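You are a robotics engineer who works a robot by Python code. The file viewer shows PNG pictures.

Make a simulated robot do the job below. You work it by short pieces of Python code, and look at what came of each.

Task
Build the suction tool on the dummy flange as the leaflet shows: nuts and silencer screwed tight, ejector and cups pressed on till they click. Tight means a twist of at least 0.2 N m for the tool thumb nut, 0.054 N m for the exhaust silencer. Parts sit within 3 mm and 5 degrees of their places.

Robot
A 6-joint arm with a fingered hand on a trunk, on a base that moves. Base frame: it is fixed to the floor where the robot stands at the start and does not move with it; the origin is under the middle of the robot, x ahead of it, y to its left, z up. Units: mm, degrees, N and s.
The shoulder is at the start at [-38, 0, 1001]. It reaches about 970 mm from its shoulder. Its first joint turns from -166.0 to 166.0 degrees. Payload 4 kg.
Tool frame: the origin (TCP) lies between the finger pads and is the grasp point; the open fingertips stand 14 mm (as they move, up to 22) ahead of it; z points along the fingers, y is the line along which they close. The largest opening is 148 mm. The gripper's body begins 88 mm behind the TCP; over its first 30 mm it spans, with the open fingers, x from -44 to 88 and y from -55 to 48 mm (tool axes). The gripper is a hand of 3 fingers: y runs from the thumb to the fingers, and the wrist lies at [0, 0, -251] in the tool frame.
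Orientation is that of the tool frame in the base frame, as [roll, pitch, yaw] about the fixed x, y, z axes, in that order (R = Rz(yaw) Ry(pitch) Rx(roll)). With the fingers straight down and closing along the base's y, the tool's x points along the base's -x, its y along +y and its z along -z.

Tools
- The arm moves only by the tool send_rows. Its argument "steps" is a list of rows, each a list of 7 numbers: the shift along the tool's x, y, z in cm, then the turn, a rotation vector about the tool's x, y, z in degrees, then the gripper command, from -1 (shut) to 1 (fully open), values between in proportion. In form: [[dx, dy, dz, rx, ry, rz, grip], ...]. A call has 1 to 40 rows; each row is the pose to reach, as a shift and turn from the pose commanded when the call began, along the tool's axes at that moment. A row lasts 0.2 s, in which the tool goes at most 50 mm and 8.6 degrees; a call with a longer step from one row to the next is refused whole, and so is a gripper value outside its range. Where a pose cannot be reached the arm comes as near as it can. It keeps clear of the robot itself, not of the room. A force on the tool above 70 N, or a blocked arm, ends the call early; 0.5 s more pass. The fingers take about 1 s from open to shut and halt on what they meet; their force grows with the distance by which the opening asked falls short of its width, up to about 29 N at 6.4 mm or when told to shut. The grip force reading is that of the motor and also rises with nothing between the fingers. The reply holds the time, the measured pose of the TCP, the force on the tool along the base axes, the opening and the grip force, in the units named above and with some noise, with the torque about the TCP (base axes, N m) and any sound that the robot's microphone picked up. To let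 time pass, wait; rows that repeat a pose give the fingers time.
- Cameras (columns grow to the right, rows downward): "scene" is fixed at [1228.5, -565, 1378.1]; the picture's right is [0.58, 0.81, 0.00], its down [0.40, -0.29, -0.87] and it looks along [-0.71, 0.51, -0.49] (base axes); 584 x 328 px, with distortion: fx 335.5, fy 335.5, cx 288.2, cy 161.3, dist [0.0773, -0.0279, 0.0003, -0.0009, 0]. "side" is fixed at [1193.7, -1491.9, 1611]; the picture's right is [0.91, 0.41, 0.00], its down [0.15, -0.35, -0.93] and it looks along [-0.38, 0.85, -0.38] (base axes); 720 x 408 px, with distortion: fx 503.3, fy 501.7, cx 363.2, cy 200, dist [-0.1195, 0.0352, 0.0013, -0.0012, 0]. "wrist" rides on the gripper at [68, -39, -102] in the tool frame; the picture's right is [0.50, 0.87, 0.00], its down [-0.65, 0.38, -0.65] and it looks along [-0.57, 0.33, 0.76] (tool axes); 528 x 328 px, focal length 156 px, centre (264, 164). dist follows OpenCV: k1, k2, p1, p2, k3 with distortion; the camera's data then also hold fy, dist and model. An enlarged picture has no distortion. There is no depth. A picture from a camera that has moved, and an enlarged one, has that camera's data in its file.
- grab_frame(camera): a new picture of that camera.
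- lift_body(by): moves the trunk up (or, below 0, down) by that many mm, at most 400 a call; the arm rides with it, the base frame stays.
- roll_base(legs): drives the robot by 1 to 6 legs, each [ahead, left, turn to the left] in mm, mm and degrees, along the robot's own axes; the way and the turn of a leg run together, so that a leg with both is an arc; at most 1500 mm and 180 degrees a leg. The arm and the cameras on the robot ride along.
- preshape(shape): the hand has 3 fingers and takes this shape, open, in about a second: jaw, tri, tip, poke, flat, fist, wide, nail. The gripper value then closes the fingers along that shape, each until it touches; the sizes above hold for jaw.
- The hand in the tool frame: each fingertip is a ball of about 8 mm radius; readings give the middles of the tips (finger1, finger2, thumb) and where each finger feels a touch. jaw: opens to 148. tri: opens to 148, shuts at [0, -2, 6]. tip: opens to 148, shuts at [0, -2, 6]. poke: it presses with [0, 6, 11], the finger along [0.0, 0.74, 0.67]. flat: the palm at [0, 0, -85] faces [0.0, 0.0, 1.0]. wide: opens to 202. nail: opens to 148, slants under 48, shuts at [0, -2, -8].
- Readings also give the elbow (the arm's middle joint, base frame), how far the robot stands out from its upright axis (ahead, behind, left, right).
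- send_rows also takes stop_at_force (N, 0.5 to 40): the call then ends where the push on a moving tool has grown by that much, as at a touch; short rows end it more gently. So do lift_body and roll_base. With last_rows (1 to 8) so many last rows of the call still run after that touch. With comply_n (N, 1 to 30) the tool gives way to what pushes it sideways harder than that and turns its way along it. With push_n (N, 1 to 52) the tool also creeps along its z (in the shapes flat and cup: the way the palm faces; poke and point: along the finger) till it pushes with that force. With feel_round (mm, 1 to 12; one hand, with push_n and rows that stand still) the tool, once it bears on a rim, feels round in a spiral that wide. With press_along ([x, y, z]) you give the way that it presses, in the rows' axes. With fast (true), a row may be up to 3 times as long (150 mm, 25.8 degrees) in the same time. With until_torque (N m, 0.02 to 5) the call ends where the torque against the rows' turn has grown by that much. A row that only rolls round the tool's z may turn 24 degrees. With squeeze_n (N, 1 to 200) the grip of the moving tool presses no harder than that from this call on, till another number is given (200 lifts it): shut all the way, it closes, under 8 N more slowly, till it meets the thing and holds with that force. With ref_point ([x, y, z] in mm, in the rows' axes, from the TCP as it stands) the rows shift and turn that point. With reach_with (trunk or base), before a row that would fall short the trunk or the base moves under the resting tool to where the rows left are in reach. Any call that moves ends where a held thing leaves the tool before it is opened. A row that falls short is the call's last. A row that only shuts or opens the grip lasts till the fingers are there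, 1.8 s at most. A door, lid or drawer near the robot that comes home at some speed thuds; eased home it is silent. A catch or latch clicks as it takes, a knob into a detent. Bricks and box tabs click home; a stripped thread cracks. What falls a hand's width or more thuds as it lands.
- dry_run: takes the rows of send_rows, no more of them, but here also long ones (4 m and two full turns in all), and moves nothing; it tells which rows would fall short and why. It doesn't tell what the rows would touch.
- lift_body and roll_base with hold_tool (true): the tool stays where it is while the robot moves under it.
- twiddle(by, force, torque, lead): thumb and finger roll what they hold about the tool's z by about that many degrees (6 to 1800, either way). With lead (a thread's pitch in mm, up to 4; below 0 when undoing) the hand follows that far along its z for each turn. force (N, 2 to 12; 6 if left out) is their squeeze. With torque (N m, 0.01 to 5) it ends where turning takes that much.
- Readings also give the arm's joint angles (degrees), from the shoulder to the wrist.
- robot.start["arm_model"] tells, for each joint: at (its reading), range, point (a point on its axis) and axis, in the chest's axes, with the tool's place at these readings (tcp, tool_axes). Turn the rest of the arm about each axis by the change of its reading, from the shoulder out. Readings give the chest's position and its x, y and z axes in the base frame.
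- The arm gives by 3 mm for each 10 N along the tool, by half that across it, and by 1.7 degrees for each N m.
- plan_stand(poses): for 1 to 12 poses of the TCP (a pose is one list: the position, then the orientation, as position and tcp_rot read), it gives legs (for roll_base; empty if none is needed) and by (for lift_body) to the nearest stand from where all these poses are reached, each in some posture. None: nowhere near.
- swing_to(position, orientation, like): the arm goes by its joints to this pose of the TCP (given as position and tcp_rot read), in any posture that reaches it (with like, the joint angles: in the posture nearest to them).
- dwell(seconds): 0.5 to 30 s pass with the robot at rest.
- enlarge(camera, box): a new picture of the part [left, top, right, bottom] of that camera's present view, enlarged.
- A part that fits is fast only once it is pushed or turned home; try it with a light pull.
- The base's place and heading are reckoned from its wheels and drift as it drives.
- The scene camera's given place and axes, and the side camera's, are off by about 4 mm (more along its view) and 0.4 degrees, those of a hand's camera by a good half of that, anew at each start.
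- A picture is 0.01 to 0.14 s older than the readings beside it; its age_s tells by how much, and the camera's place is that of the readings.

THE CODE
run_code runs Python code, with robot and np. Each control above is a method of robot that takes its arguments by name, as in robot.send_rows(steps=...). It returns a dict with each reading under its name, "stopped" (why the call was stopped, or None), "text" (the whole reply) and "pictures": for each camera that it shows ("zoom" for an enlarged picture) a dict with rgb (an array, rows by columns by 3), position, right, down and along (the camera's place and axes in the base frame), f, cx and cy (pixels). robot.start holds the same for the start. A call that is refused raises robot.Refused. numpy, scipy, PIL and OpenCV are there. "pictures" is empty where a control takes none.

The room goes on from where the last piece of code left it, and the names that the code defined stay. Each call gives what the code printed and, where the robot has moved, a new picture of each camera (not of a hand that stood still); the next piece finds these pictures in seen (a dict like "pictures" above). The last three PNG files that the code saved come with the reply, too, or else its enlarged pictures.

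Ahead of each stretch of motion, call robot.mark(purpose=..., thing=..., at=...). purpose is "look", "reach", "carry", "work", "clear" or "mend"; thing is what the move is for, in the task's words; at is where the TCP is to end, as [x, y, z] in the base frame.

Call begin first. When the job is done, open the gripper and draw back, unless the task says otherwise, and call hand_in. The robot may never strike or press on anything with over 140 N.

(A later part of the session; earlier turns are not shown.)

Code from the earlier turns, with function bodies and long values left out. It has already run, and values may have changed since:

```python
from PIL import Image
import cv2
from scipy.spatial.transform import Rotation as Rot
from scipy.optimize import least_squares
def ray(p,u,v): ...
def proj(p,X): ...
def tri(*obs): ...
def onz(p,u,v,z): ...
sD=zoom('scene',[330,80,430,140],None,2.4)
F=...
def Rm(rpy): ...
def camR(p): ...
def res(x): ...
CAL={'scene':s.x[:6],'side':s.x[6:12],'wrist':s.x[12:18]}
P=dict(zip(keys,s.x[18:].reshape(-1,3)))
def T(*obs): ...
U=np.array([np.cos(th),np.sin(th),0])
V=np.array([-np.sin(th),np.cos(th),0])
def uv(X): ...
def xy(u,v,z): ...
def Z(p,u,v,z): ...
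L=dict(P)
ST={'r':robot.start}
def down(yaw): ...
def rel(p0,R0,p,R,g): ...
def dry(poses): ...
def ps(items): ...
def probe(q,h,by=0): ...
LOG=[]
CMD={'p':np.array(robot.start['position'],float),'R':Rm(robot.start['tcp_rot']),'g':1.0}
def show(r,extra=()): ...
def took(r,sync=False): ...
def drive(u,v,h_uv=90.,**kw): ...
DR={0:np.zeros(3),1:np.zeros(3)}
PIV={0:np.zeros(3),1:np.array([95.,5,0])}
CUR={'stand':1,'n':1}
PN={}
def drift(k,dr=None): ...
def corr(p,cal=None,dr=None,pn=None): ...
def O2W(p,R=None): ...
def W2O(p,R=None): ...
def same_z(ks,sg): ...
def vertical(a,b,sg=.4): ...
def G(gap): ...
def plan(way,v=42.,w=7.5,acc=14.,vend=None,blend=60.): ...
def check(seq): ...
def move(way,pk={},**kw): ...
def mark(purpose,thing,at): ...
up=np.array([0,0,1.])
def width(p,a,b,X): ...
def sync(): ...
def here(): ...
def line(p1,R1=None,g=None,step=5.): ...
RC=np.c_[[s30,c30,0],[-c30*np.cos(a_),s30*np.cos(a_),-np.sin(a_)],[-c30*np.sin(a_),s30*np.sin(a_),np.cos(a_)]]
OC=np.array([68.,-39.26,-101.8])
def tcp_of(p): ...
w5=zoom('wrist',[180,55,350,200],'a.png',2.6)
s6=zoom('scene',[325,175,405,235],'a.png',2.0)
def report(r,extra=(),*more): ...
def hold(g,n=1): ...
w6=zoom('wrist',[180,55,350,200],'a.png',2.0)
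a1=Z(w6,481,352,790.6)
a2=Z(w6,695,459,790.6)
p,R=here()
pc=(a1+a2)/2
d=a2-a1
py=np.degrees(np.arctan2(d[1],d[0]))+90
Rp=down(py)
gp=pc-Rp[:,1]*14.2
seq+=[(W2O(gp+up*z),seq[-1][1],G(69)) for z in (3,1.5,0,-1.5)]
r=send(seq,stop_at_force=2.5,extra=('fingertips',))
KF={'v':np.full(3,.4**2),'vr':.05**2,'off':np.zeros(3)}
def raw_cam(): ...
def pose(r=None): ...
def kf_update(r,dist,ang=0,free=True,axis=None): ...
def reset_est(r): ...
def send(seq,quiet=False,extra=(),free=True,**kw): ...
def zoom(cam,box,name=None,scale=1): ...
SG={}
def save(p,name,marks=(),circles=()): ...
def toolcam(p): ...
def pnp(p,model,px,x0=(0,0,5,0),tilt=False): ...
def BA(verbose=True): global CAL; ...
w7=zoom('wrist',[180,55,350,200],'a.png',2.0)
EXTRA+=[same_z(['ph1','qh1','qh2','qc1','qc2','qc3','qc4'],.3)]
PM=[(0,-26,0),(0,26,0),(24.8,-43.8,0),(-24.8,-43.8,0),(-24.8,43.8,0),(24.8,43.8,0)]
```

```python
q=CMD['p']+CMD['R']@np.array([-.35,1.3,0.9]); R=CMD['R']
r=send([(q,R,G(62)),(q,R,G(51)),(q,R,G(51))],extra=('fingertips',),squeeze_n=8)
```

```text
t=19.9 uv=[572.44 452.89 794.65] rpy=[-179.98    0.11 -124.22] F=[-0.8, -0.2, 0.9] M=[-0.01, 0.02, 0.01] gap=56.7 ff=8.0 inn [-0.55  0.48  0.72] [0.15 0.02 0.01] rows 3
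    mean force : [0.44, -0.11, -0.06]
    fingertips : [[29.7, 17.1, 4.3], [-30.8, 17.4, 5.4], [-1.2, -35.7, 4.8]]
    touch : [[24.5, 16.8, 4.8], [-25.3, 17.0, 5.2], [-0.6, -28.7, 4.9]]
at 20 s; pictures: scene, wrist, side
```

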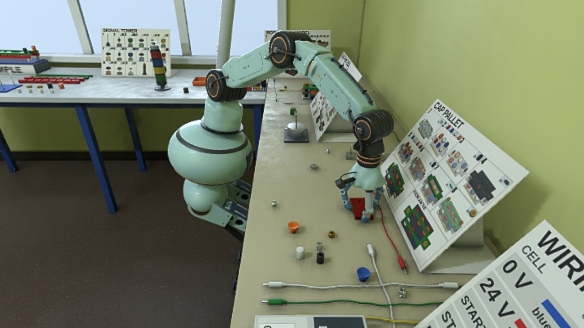

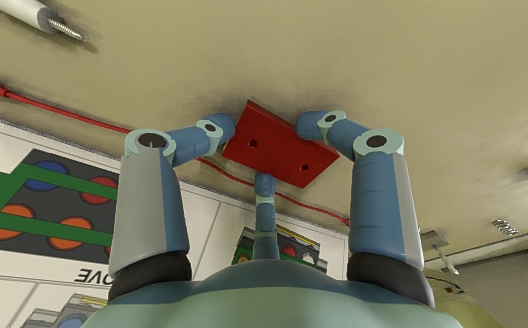

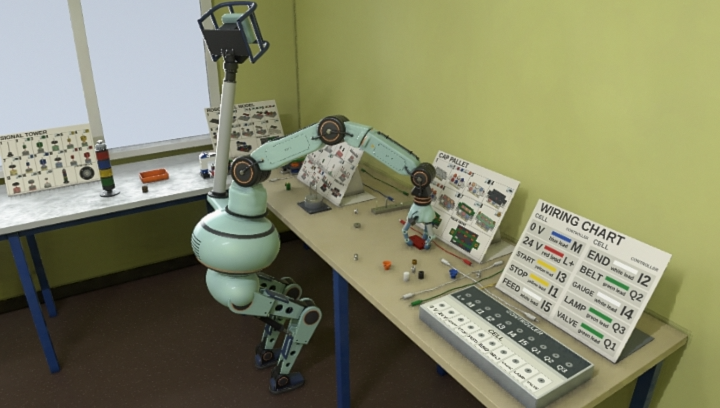

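```python
sc=(P['studLtop']+P['studRtop'])/2; d=P['studLtop']-P['studRtop']; fy=np.degrees(np.arctan2(d[1],d[0]))+90; Rf=down(fy); print(sc,fy)
tp=sc-Rf[:,1]*15+up*(15+14)
mark('carry','red adapter plate',tp-up*74)
p,R=here()
r=move([(p+up*18,R,None)],pk=dict(acc=6),extra=('fingertips',))
tz=[t[2] for t in r.get('touch',[None]) if t is not None]
if not r['stopped'] and len(tz)==3 and max(tz)<6.5:
    r=move([(p+up*110-V*40,R,None),(tp+U*120+up*22,Rf,None),(tp,Rf,None)],pk=dict(v=36,acc=8),extra=('fingertips','joint angles'))
    w8=zoom('wrist',[180,55,350,200],'a.png',2.6)
    s8=zoom('scene',[262,80,332,140],'b.png',2.4)
```

```text
[208.15 200.46 885.69] 235.04956754893516
t=21.2 uv=[572.36 452.98 812.56] rpy=[-179.97    0.15 -124.21] F=[0.0, 0.0, -1.2] M=[-0.02, -0.03, 0.01] gap=56.7 ff=8.4 inn [-0.08  0.48 -0.4 ] [ 0.07 -0.07  0.04] rows 4
    fingertips : [[29.7, 17.1, 4.3], [-30.8, 17.4, 5.4], [-1.2, -35.7, 4.8]]
    touch : [[25.3, 16.6, 5.5], [-25.6, 16.5, 4.6], [0.1, -28.5, 5.0]]
t=26.2 uv=[ 72.46 283.21 915.02] rpy=[-179.97   -0.05 -125.07] F=[0.0, 0.2, -1.4] M=[-0.03, 0.0, -0.01] gap=56.0 ff=8.5 inn [0.02 0.18 0.56] [-0.07  0.01 -0.17] rows 23
    fingertips : [[29.7, 17.0, 5.3], [-30.9, 18.3, 5.0], [-0.7, -33.9, 5.6]]
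    touch : [[24.2, 18.2, 5.1], [-26.2, 18.6, 5.0], [-0.1, -27.6, 4.6]]
    joint angles : [-1.8, -19.1, 0.0, 141.5, -0.5, 46.3, -87.7]
at 26 s; pictures: scene, wrist, side, a.png, b.png
```

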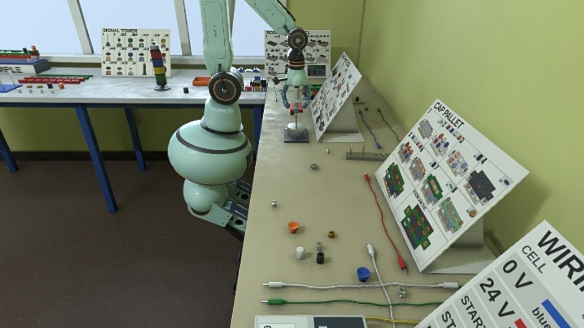

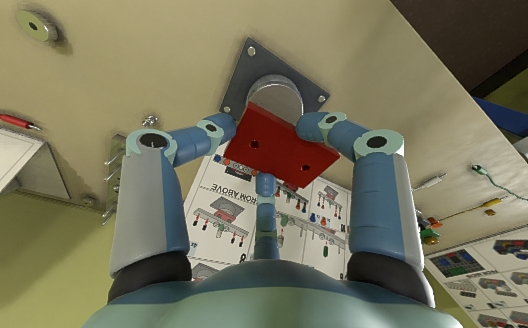

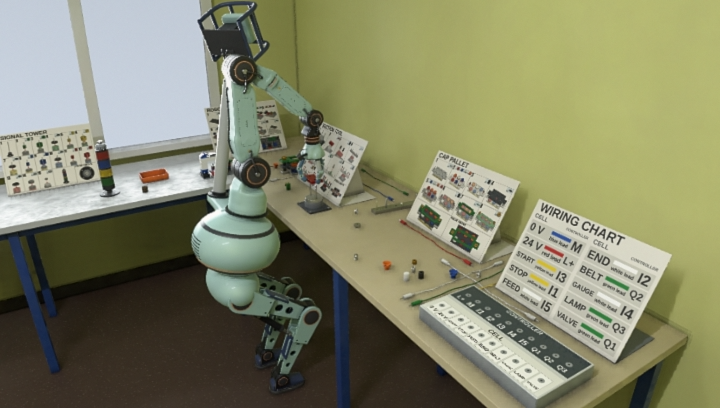

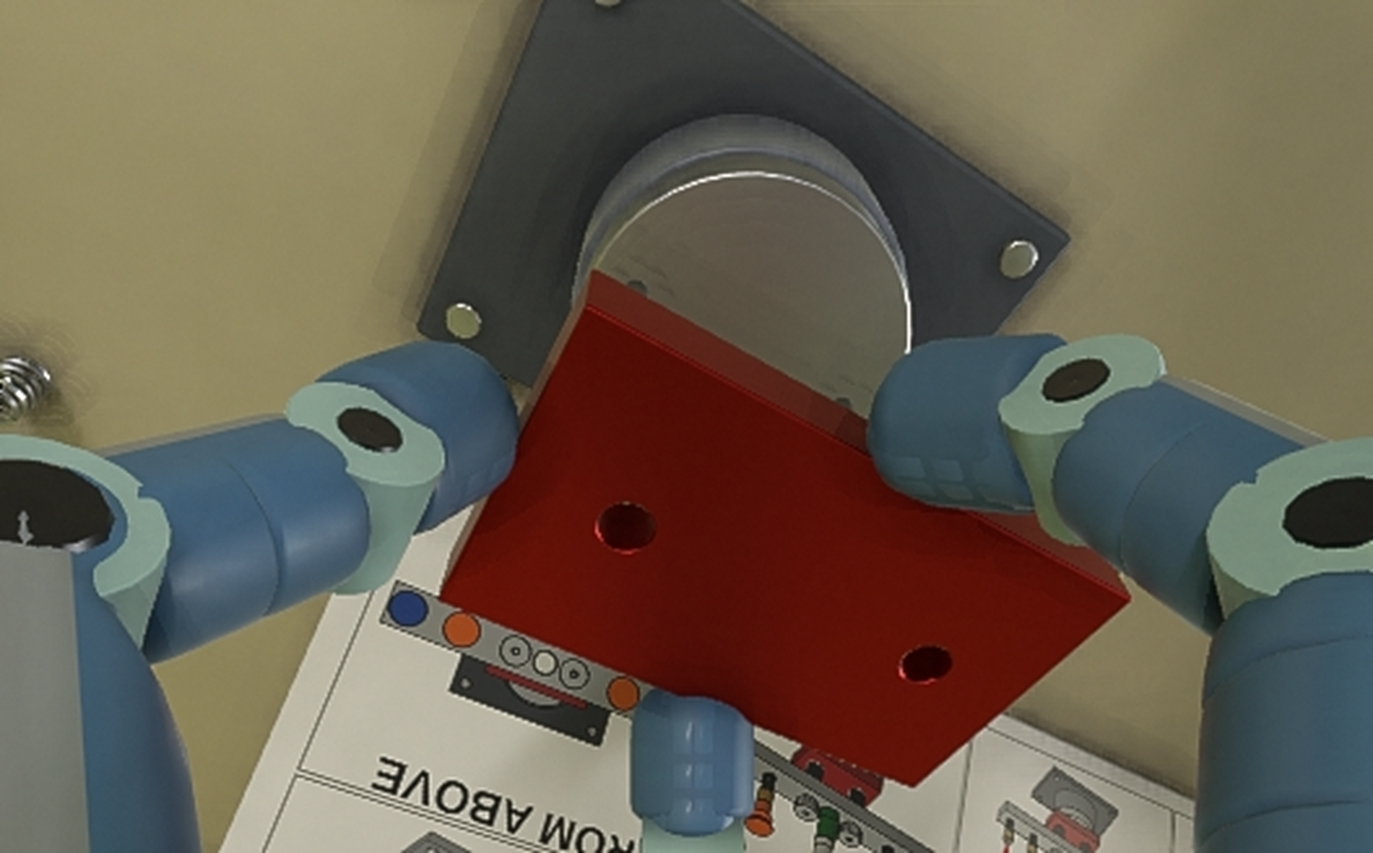

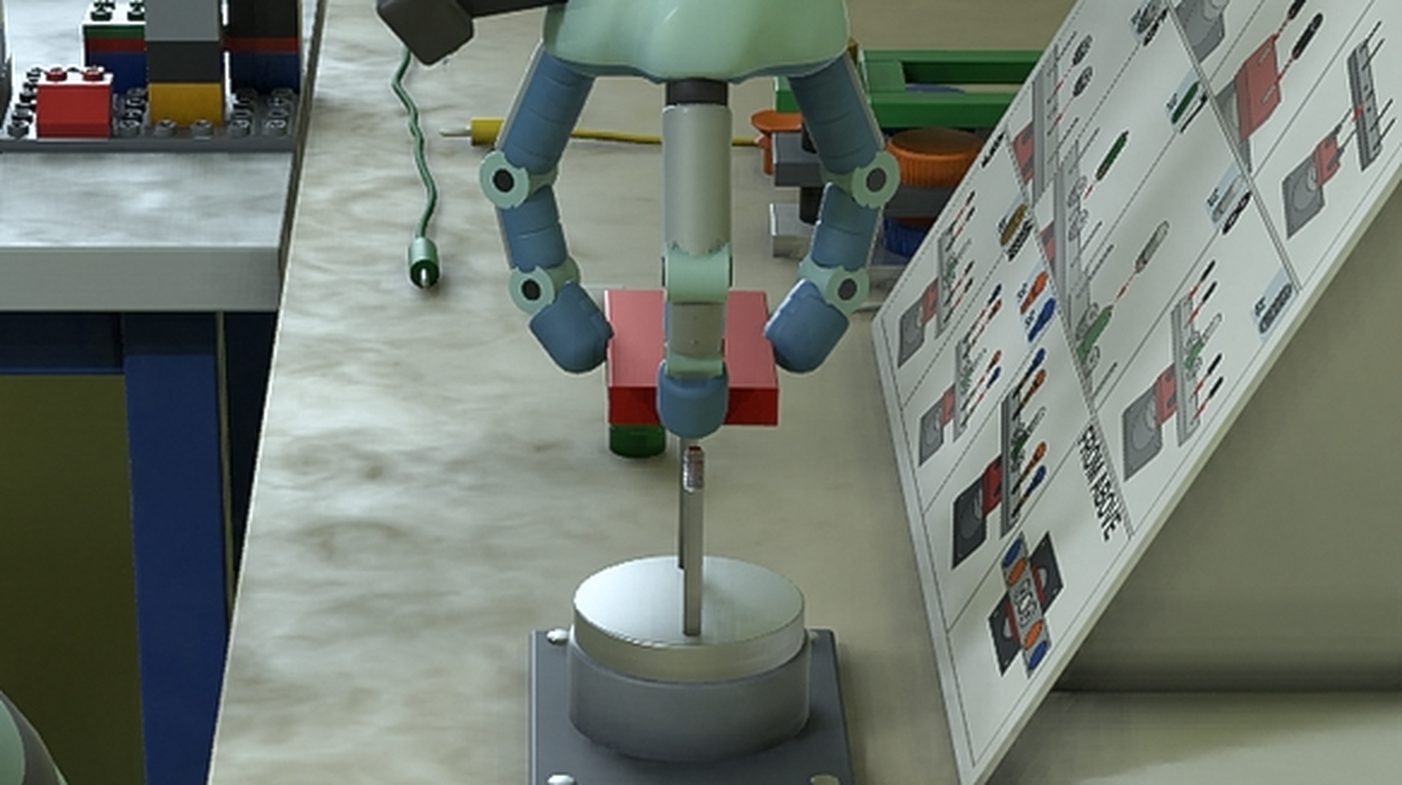

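```python
F['boltFR'].append((w8,463,321));F['boltNL'].append((w8,1019,259))
w8b=zoom('wrist',[210,20,340,125],'a.png',2.0)
x,e=pnp(w8,PM,[(625,528),(925,664),(587,305),(440,595),(916,785),(1131,600)],tilt=True);print(x,e)
BA()
p,R=here()
for k in ['studLtop','studRtop']:print(k,uv(P[k]),R.T@(P[k]-p))
print(check(line(p-up*76,step=10)))
```

```text
[ 0.48 15.38  4.25 -0.56  0.05  1.59] 1.4822689578505073
cost 50.1 n 210 wrist [-1.76  1.16  3.31 -0.17  0.06  0.12] drift {1: array([ 1.18, -1.04, -0.3 ])} last pn [ 0.21 -0.05  0.04  0.    0.01  0.01]
studLtop [ 32.37 283.27 885.72] [-0.44 40.17 29.28]
studRtop [ 84.4  282.94 885.73] [ -0.53 -11.86  29.29]
every row is in reach
at 26 s; pictures: scene, wrist, side, a.png
```

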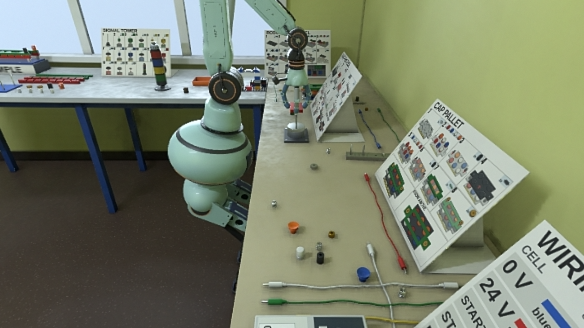

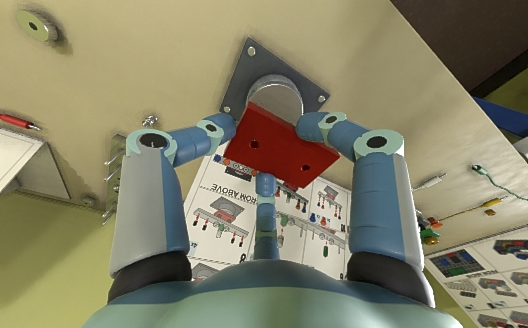

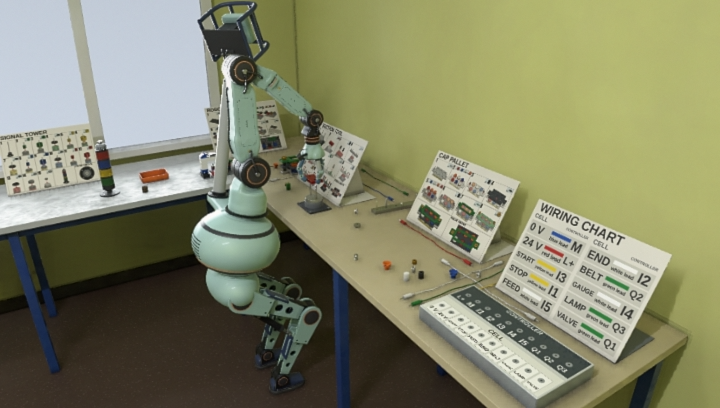

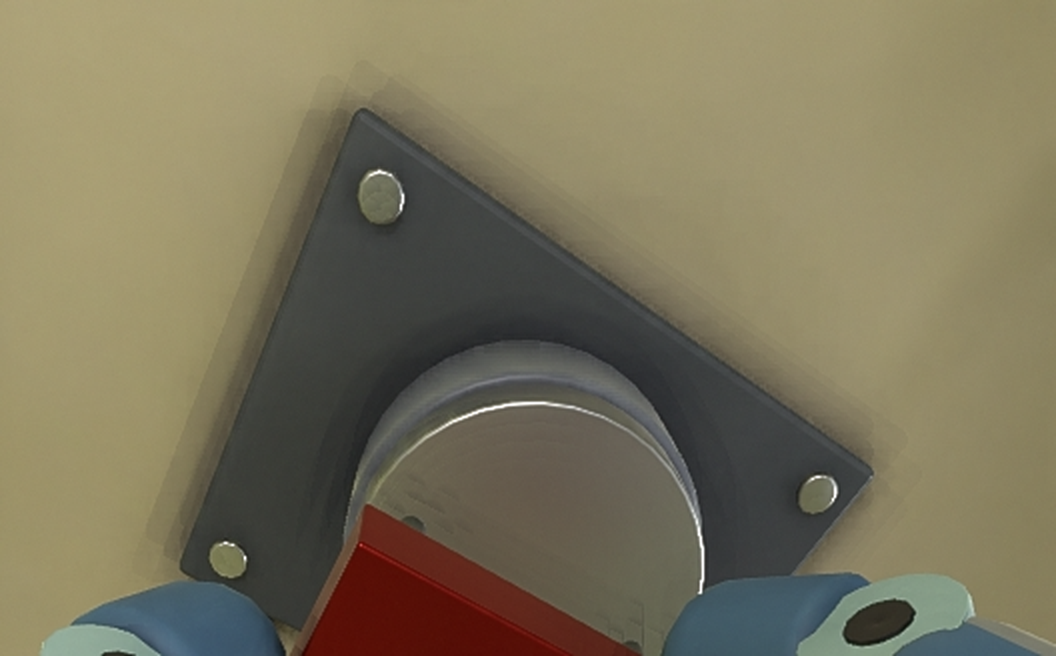

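```python
F['boltNR'].append((w8b,380,197));F['boltFR'].append((w8b,227,559));F['boltNL'].append((w8b,817,494))
BA()
x,e=pnp(w8,[PM[i] for i in(0,1,2,4,5)],[(625,528),(925,664),(587,305),(916,785),(1131,600)]);print(x,e)
def check(seq):
    r=robot.dry_run(steps=[[float(x) for x in rel(CMD['p'],CMD['R'],p,R,g)] for p,R,g in seq]); return r['text'].split('\n')[0]
p,R=here()
sc=(P['studLtop']+P['studRtop'])/2; d=P['studLtop']-P['studRtop']; fy=np.degrees(np.arctan2(d[1],d[0]))+90
Rf=down(fy)@Rot.from_euler('z',-x[3],degrees=True).as_matrix()
t0=sc-Rf@np.array([x[0],x[1],x[2]+10]); print('shift',R.T@(t0-p),np.degrees(Rot.from_matrix(R.T@Rf).as_rotvec()))
def path(ws,g=None):
    g=CMD['g'] if g is None else g
    return [(*W2O(p,R),g) for p,R in ws]
seq=path([(t0+up*z,Rf) for z in (10,6,3,1,-1,-3,-6,-10)])
r=send(seq,stop_at_force=3,extra=('fingertips',))
```

```text
outlier boltNR wrist 1 [ 0.72 -4.43]
cost 55.8 n 216 wrist [-1.9   1.17  3.67 -0.16  0.09  0.11] drift {1: array([ 0.81, -0.78, -0.32])} last pn [ 0.28 -0.12  0.26  0.    0.02  0.01]
[-0.23 15.74  4.95 -0.7 ] 1.9155140226522336
shift [-0.05 -2.04 14.3 ] [-0.03 -0.05  0.58]
t=28.2 uv=[ 73.83 282.27 890.9 ] rpy=[ 179.99   -0.03 -125.62] F=[-0.3, -0.2, -2.5] M=[-0.03, 0.01, -0.01] gap=55.7 ff=7.8 inn [-1.22 -0.08  0.47] [-0.05  0.06  0.05] rows 8
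    fingertips : [[29.7, 17.0, 5.3], [-31.5, 18.5, 4.8], [-0.7, -33.9, 5.6]]
    touch : [[24.0, 18.1, 5.8], [-26.2, 19.0, 4.5], [-0.4, -27.4, 4.7]]
at 28 s; pictures: scene, wrist, side
```

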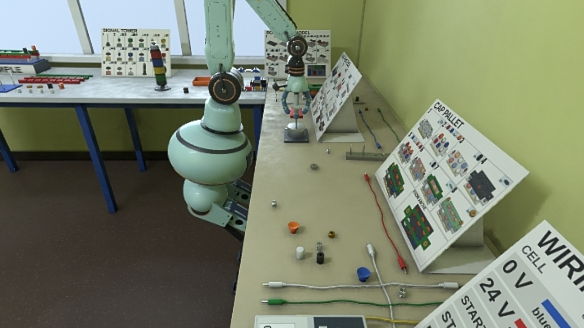

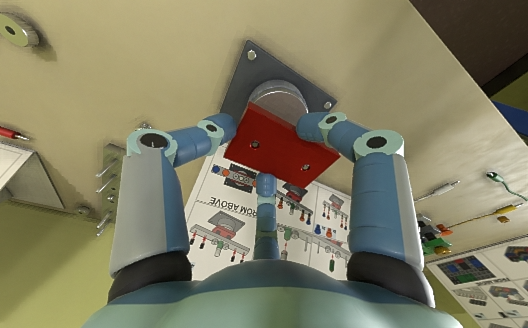

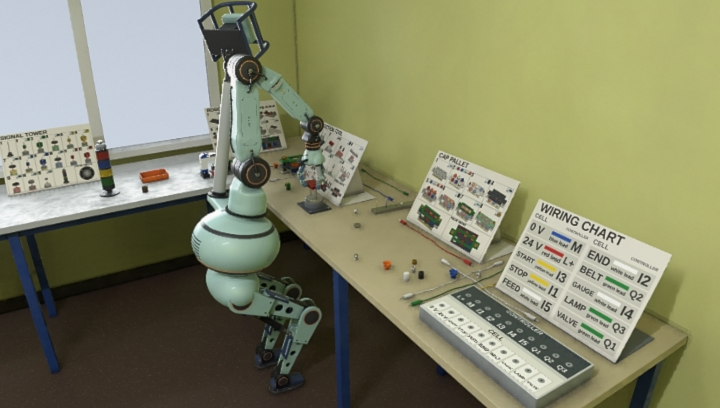

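```python
w9=zoom('wrist',[235,125,325,181],None,2.0); save(w9,'a.png',marks=[P['studLtop'],P['studRtop']])
p,R=here(); print(P['studRbot'])
seq=line(p-up*44,step=5)+[(W2O(p-up*z),CMD['R'],CMD['g']) for z in (46.5,48.5,50,51.5,53)]
print(check(seq))
r=send(seq,stop_at_force=3.5,extra=('fingertips','joint angles','chest position'))
```

```text
[230.07 185.17 826.62]
every row is in reach
t=31.7 uv=[ 74.07 282.71 841.33] rpy=[ 179.95   -0.02 -125.64] F=[0.3, 0.7, 0.6] M=[0.01, 0.02, -0.01] gap=55.7 ff=8.3 inn [1.4  0.7  3.43] [ 0.07  0.06 -0.03] rows 14
    STOP stopped in row 14: the force on the tool changed by as much as was asked; the commanded pose now lies on the row's line, as far along as the tool got
    fingertips : [[29.7, 17.0, 5.3], [-31.5, 18.5, 4.8], [-0.7, -33.9, 5.6]]
    touch : [[23.7, 18.1, 5.5], [-26.0, 19.1, 5.2], [0.2, -26.6, 4.5]]
    joint angles : [-1.1, -8.2, 0.0, 146.8, -0.3, 30.0, -88.0]
    chest position : [56.8, -51.5, 1006.0]
at 32 s; pictures: scene, wrist, side, a.png
```

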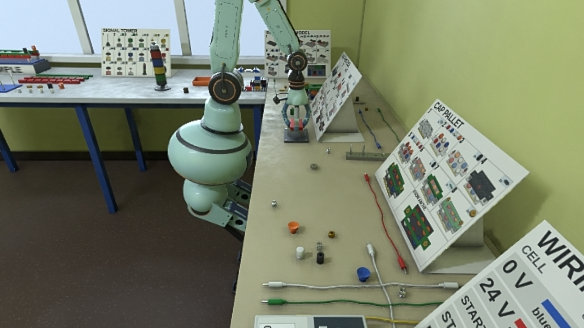

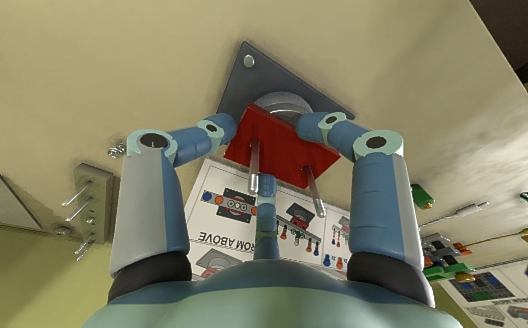

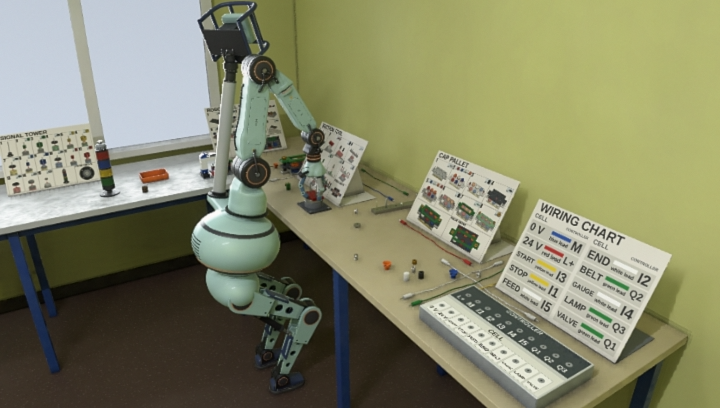

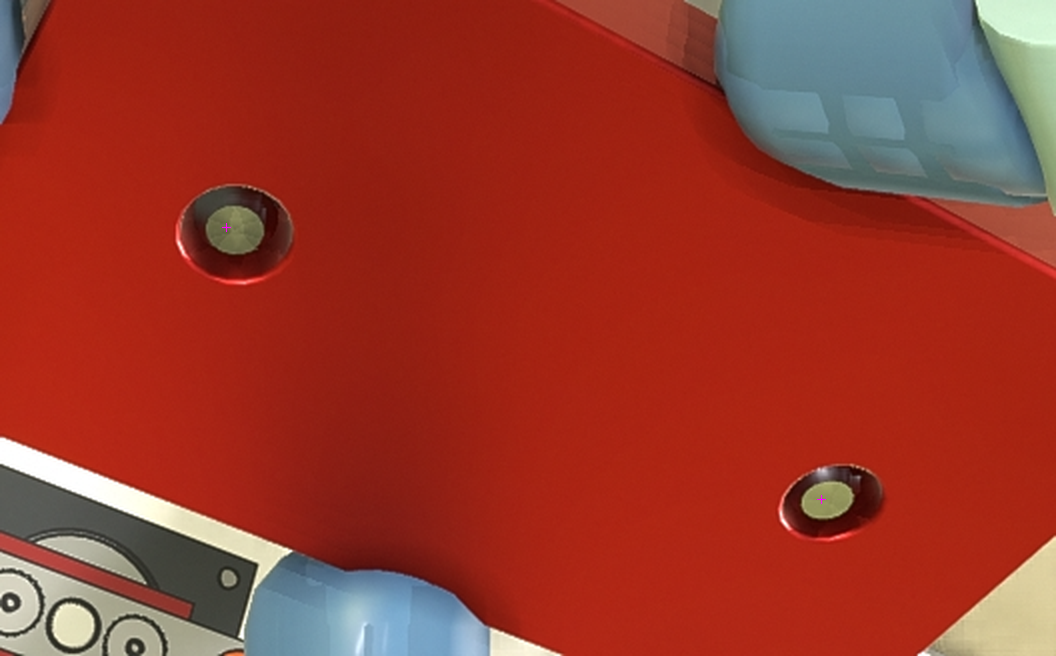

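```python
F['studRtop'].append((w9,235,230));F['studLtop'].append((w9,828,500))
p,R=here(); mark('clear','red adapter plate',p+up*90)
seq=hold(G(66),2); CMD['g']=G(66)
seq+=plan([(p+up*90,R,G(66))])
r=send(seq,extra=('fingertips',),squeeze_n=200)
a=zoom('side',[200,190,340,310],'a.png',1.8)
w10=zoom('wrist',[205,35,345,175],'b.png',2.4)
```

```text
t=34.3 uv=[ 73.96 282.82 931.07] rpy=[ 179.94    0.01 -125.62] F=[-0.1, -1.4, -0.7] M=[0.03, -0.02, -0.04] gap=66.2 ff=0.1 inn [-0.08  0.48 -0.66] [ 0.07 -0.02  0.04] rows 8
    fingertips : [[34.9, 19.5, 6.7], [-34.8, 20.1, 5.8], [0.2, -41.0, 5.7]]
at 34 s; pictures: scene, wrist, side, a.png, b.png
```

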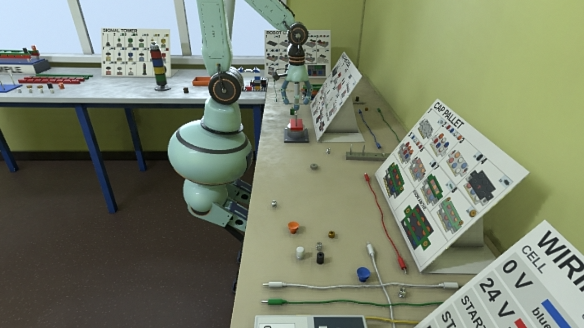

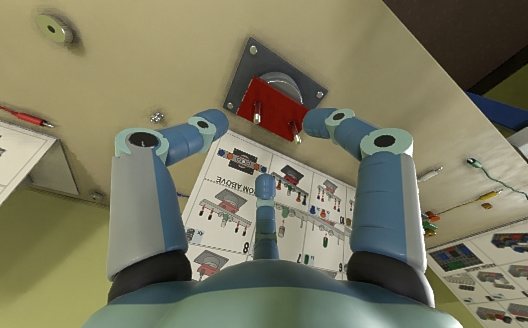

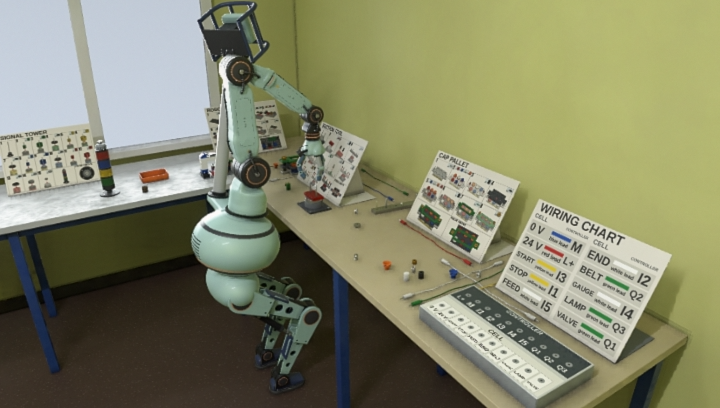

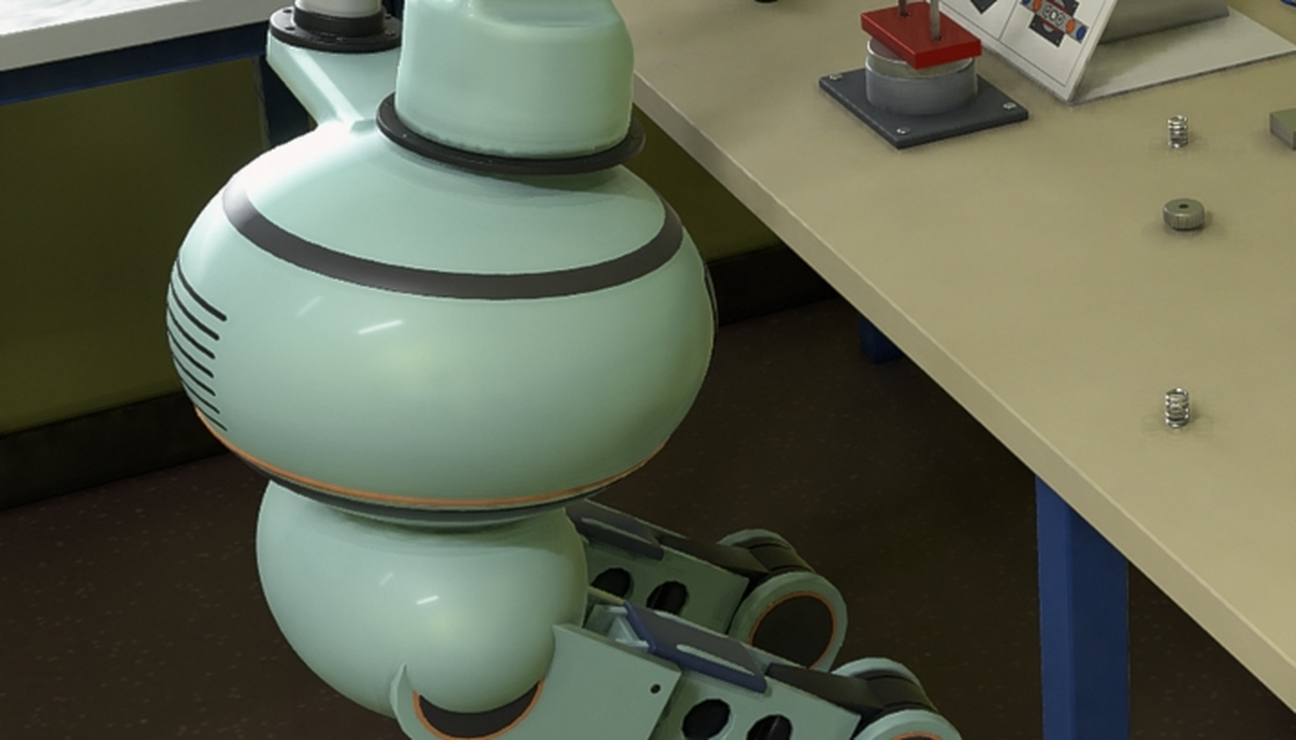

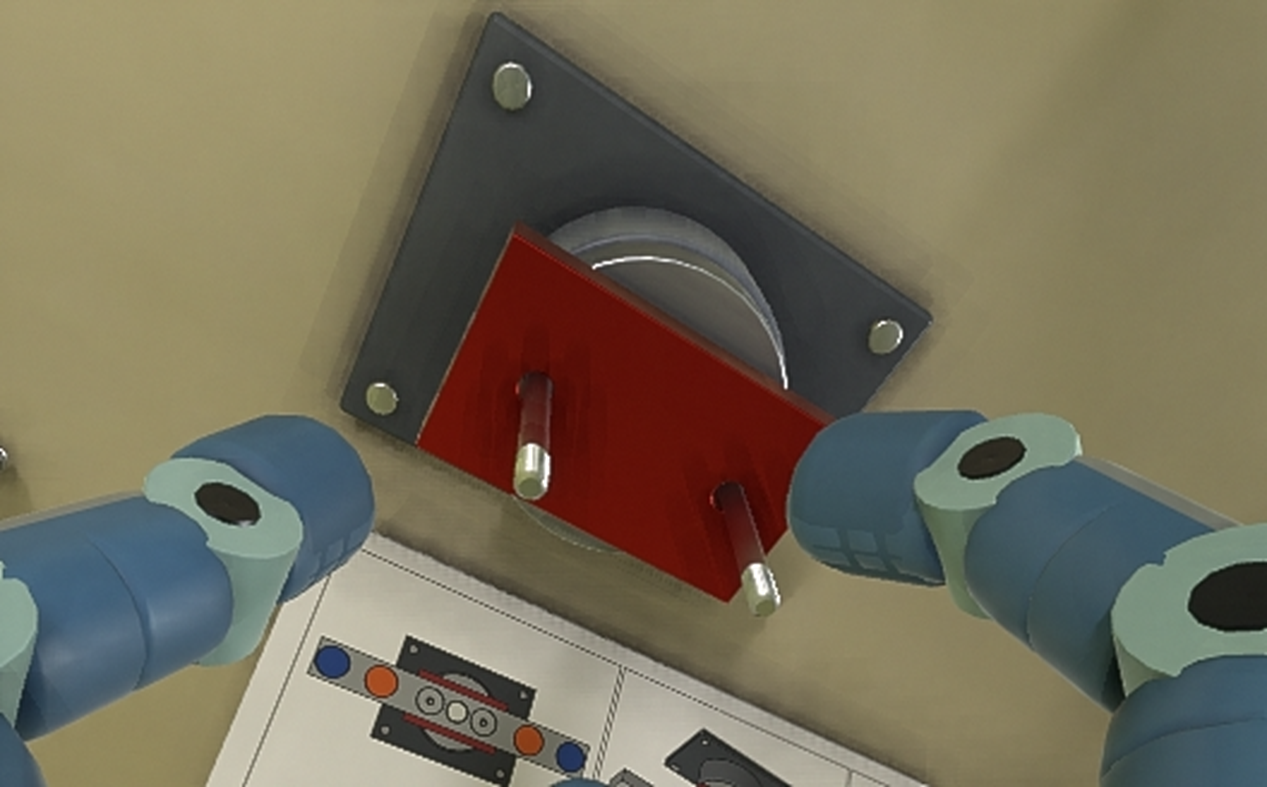

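```python
print('back leg',uv(Z(a,880,362,0)))
F['studRtop'].append((w10,530,489));F['studLtop'].append((w10,764,607))
F['boltNR'].append((w10,512,86));F['boltFR'].append((w10,381,398));F['boltNL'].append((w10,885,336))
F['spacerB']=[(sD,411,219)];F['collarD']=[(sD,531,363)]
P['spacerB']=L['spacerB'].copy();P['collarD']=L['collarD'].copy()
EXTRA+=[same_z(['spacerA','spacerB'],.2),same_z(['collarA','collarD'],.2)]
BA()
for k in ['spacerA','spacerB','collarD','studLtop','studRtop','nip','barh1','nutA']:print(k,uv(P[k]))
print(ST['r']['robot x, y, heading'],ST['r']['chest position'],ST['r']['stands out'])
```

```text
back leg [-964.04  698.08    0.  ]
  outlier boltNR wrist 1 [ 1.09 -6.75]
cost 59.8 n 232 wrist [-1.96  1.05  3.66 -0.18  0.1   0.13] drift {1: array([ 0.95, -0.62, -0.32])} last pn [ 0.14 -0.14  0.28 -0.04  0.02  0.  ]
spacerA [751.84 315.91 801.24]
spacerB [-374.57  620.22  801.24]
collarD [-236.86  639.71  791.26]
studLtop [ 32.3  283.37 885.9 ]
studRtop [ 84.17 283.11 885.91]
nip [258.   590.31 801.97]
barh1 [255.16 565.48 793.83]
nutA [323.6  336.32 793.7 ]
[93.8, 3.5, 55.6] [56.8, -51.5, 1006.0] [296.0, 316.0, 392.0, 260.0]
at 34 s; pictures: none, as the robot has not moved
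```

```python
def base_now():
    r=ST['r']; ax=np.array(r['chest axes']); h=np.arctan2(-ax[1][0],ax[1][1]); x,y,_=r['robot x, y, heading']
    return np.array([x,y,0.]),np.degrees(h)
def drive(u,v,h_uv=90.,**kw):
    b,h=base_now(); A,t=drift(CUR['stand'])
    tgt=W2O(xy(u,v,0))[:2]; dh=(h_uv-34.6)-DR[CUR['stand']][2]-h
    if abs(dh)<.8: dh=0.
    d=Rot.from_euler('z',-h,degrees=True).as_matrix()[:2,:2]@(tgt-b[:2]); th_=np.radians(dh)
    if abs(th_)>1e-3: d=np.linalg.solve(np.array([[np.sin(th_),-(1-np.cos(th_))],[1-np.cos(th_),np.sin(th_)]])/th_,d)
    print('leg',d,dh)
    r=took(robot.roll_base(legs=[[float(d[0]),float(d[1]),float(dh)]],**kw)); reset_est(r)
    b,h=base_now(); k=max(DR)+1; PIV[k]=b; DR[k]=np.r_[(A@b+t-b)[:2],DR[CUR['stand']][2]]; CUR['stand']=k
    report(r,('robot x, y, heading','joint angles')); print('base uv',uv(O2W(b)),h)
    return r
def Rc(a): return down(a-34.6-30)   # hand down, camera standing at bench angle a from the TCP
sb=P['spacerB'].copy(); 
mark('reach','black spacer',sb)
r=drive(-150,57)
w11=zoom('wrist',[60,20,250,190],'a.png',2.4)
```

```text
leg [ -0.42 226.35] 0.0
t=36.8 uv=[-154.53  285.21  930.43] rpy=[ 179.94   -0.06 -125.79] F=[-0.5, 0.2, 0.1] M=[0.02, 0.0, -0.01] gap=66.2 ff=0.1
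    joint angles : [-1.2, -20.8, 0.0, 139.9, -0.3, 49.6, -87.9]
    robot x, y, heading : [-92.5, 133.8, 55.4]
base uv [-150.98   58.89    0.  ] 55.23563338341642
at 37 s; pictures: scene, wrist, side, a.png
```

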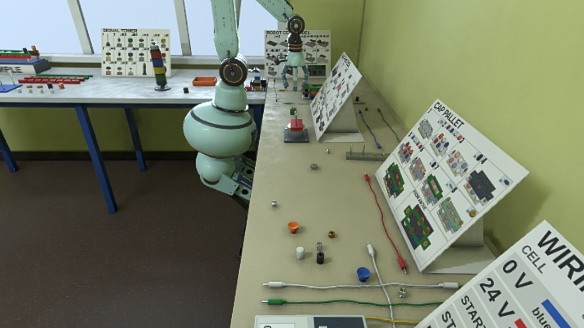

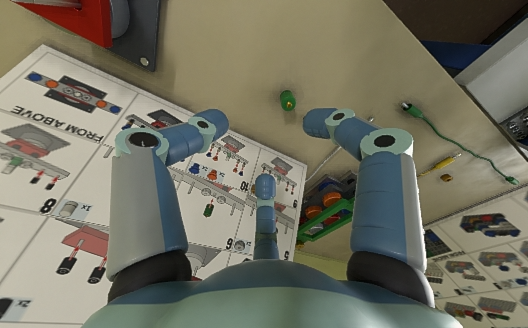

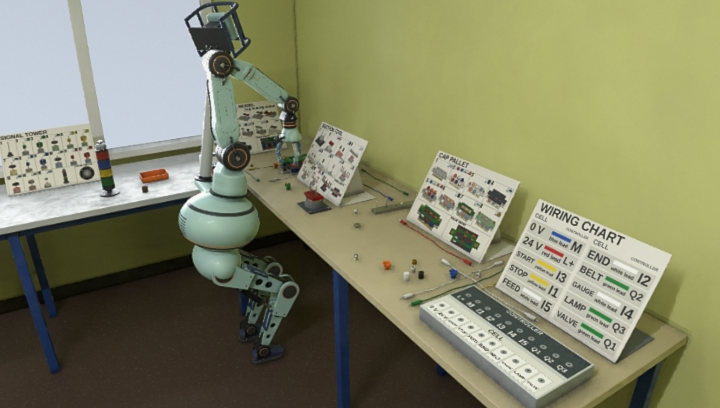

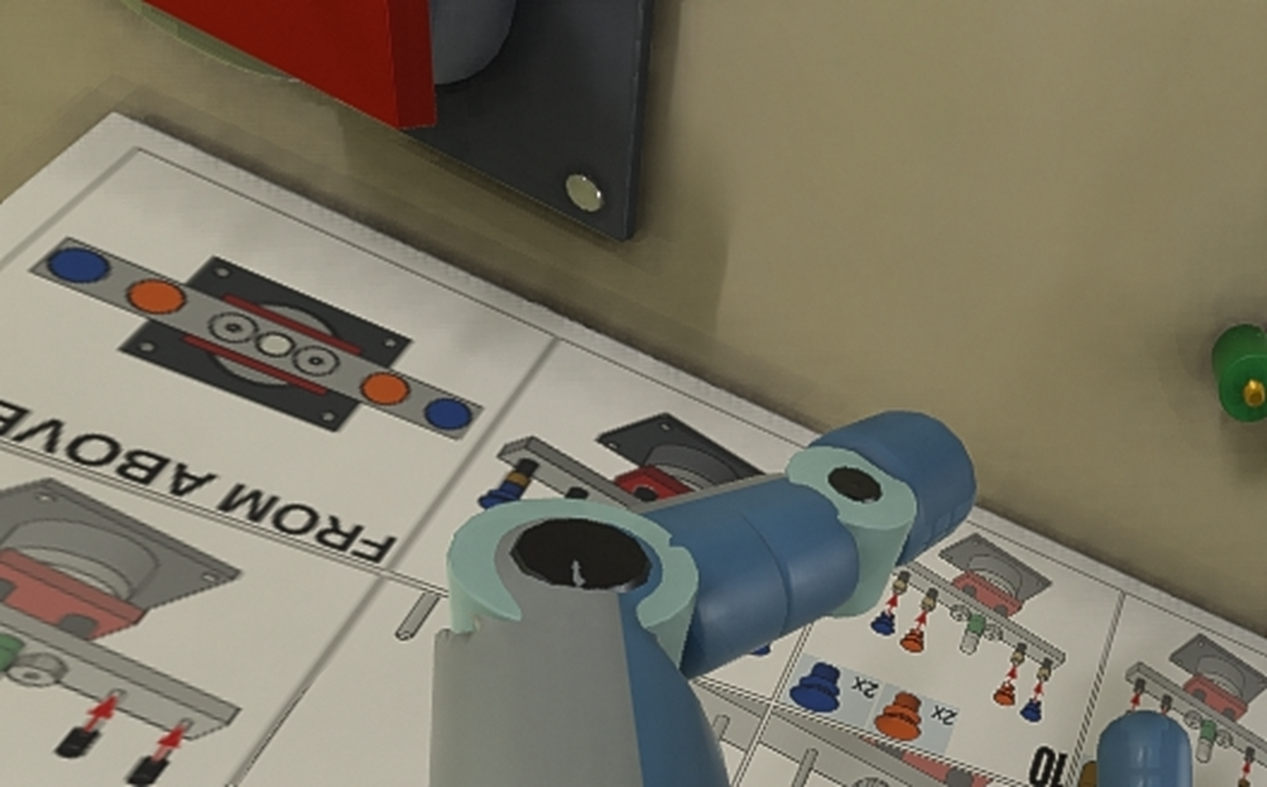

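```python
w11b=zoom('wrist',[255,70,345,140],None,2.0)
def move(way,pk={},**kw):
    seq=plan(way,**pk); assert len(seq)<=40,len(seq)
    c=check(seq)
    if 'every row' not in c: raise RuntimeError(c)
    return send(seq,**kw)
R240=Rc(240)
r=move([(xy(-425,330,965),Rc(260),G(50)),(xy(-425,600,950),R240,G(40)),(np.r_[sb[:2],865],R240,G(36))],pk=dict(blend=90),extra=('fingertips','joint angles','elbow'))
w12=zoom('wrist',[200,60,330,160],'a.png',2.0)
s12=zoom('scene',[290,10,400,130],'b.png',2.4)
```

```text
t=40.7 uv=[-372.96  620.55  864.  ] rpy=[179.83  -0.15 175.48] F=[-0.1, 0.3, 0.6] M=[0.02, -0.02, -0.02] gap=35.7 ff=0.1 inn [ 2.22 -0.93 -1.46] [0.24 0.18 0.11] rows 18
    fingertips : [[21.8, 13.2, 5.3], [-22.1, 12.9, 6.6], [-0.3, -26.0, 6.1]]
    joint angles : [-21.9, 38.3, 0.0, 64.8, -4.4, 66.2, -7.3]
    elbow : [-24.7, 396.4, 1220.4]
at 41 s; pictures: scene, wrist, side, a.png, b.png
```

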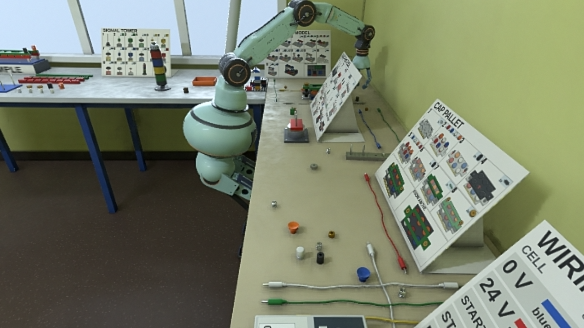

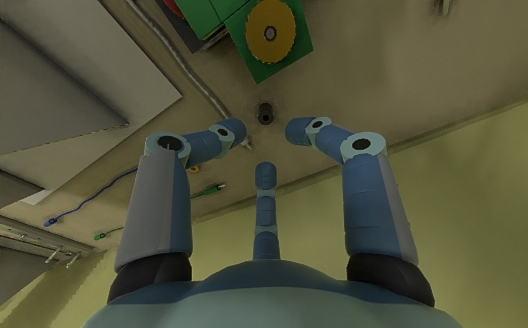

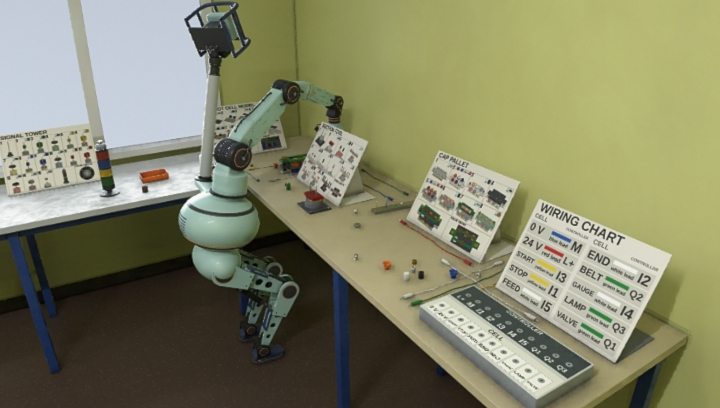

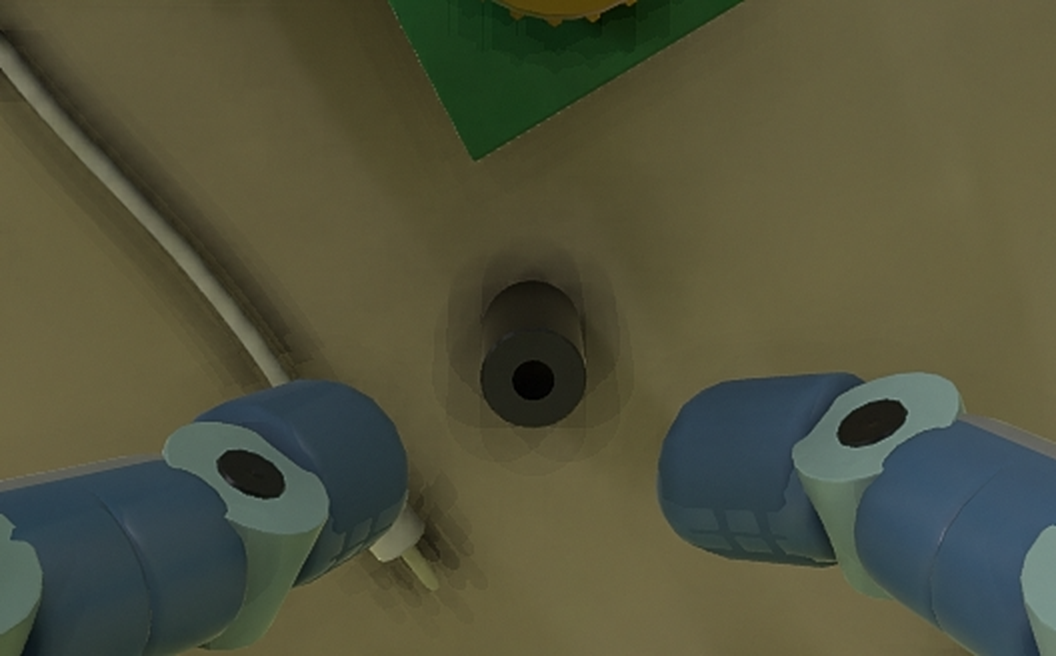

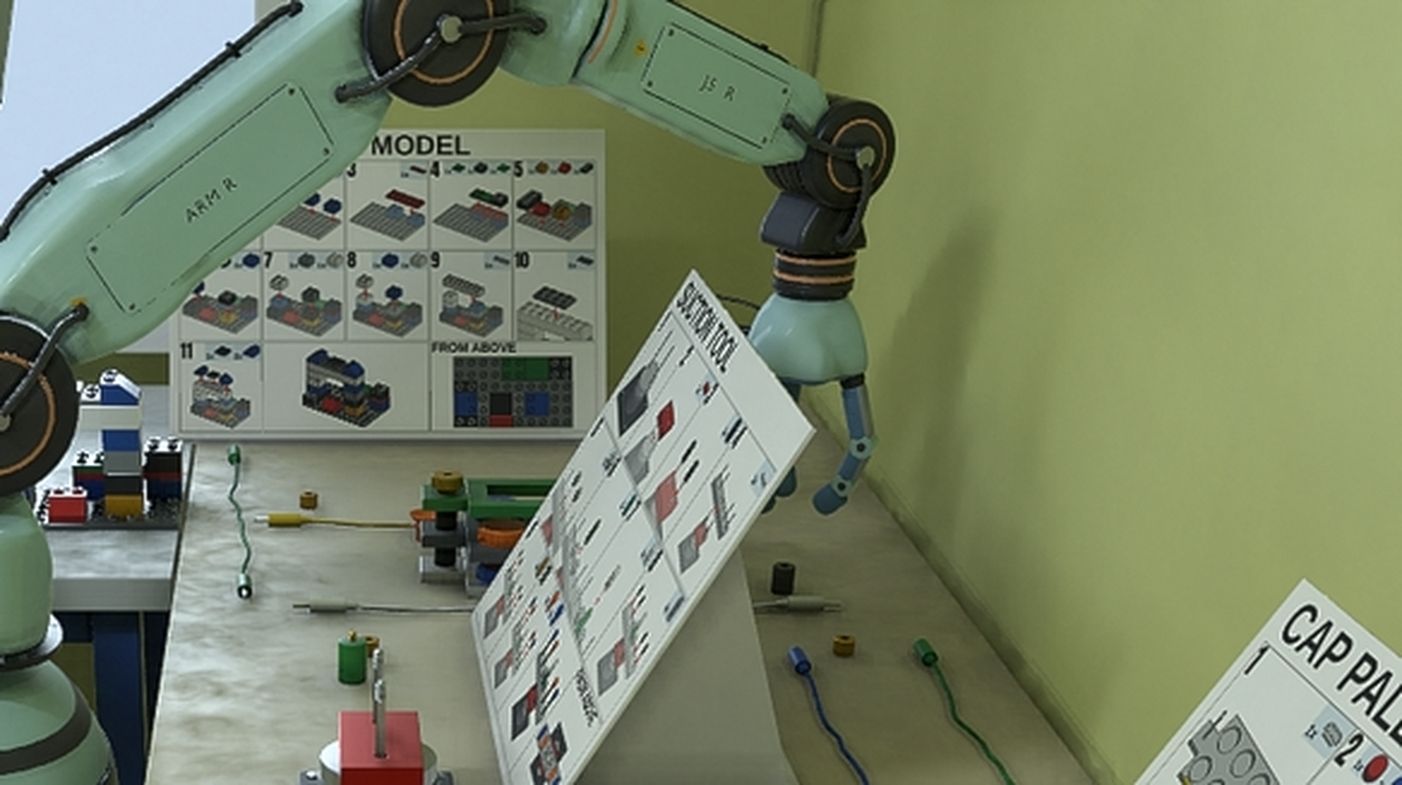

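```python
print('spacer',uv(Z(w12,533,380,801.3)),'frame corner',uv(Z(w12,476,160,849)))
wf=dict(seen['wrist']);wf.update(cam='wrist',s=1,stand=CUR['stand'],pid=-1)
print('nut',uv(Z(wf,270,33,861)),'corner2',uv(Z(wf,313,49,849)),'plug',uv(Z(w12,430,585,785)),uv(Z(w12,285,385,782)),'leaf base',uv(Z(wf,183,97,781)),uv(Z(wf,130,127,781)))
a=zoom('wrist',[0,110,260,280],'a.png',2.2)
b=zoom('wrist',[300,0,528,140],'b.png',2.0)
```

```text
spacer [-373.78  620.2   801.3 ] frame corner [-390.67  577.05  849.  ]
nut [-409.7   557.81  861.  ] corner2 [-428.61  577.32  849.  ] plug [-328.37  656.06  785.  ] [-328.85  605.51  782.  ] leaf base [-300.37  560.18  781.  ] [-212.6   552.17  781.  ]
at 41 s; pictures: a.png, b.png
```

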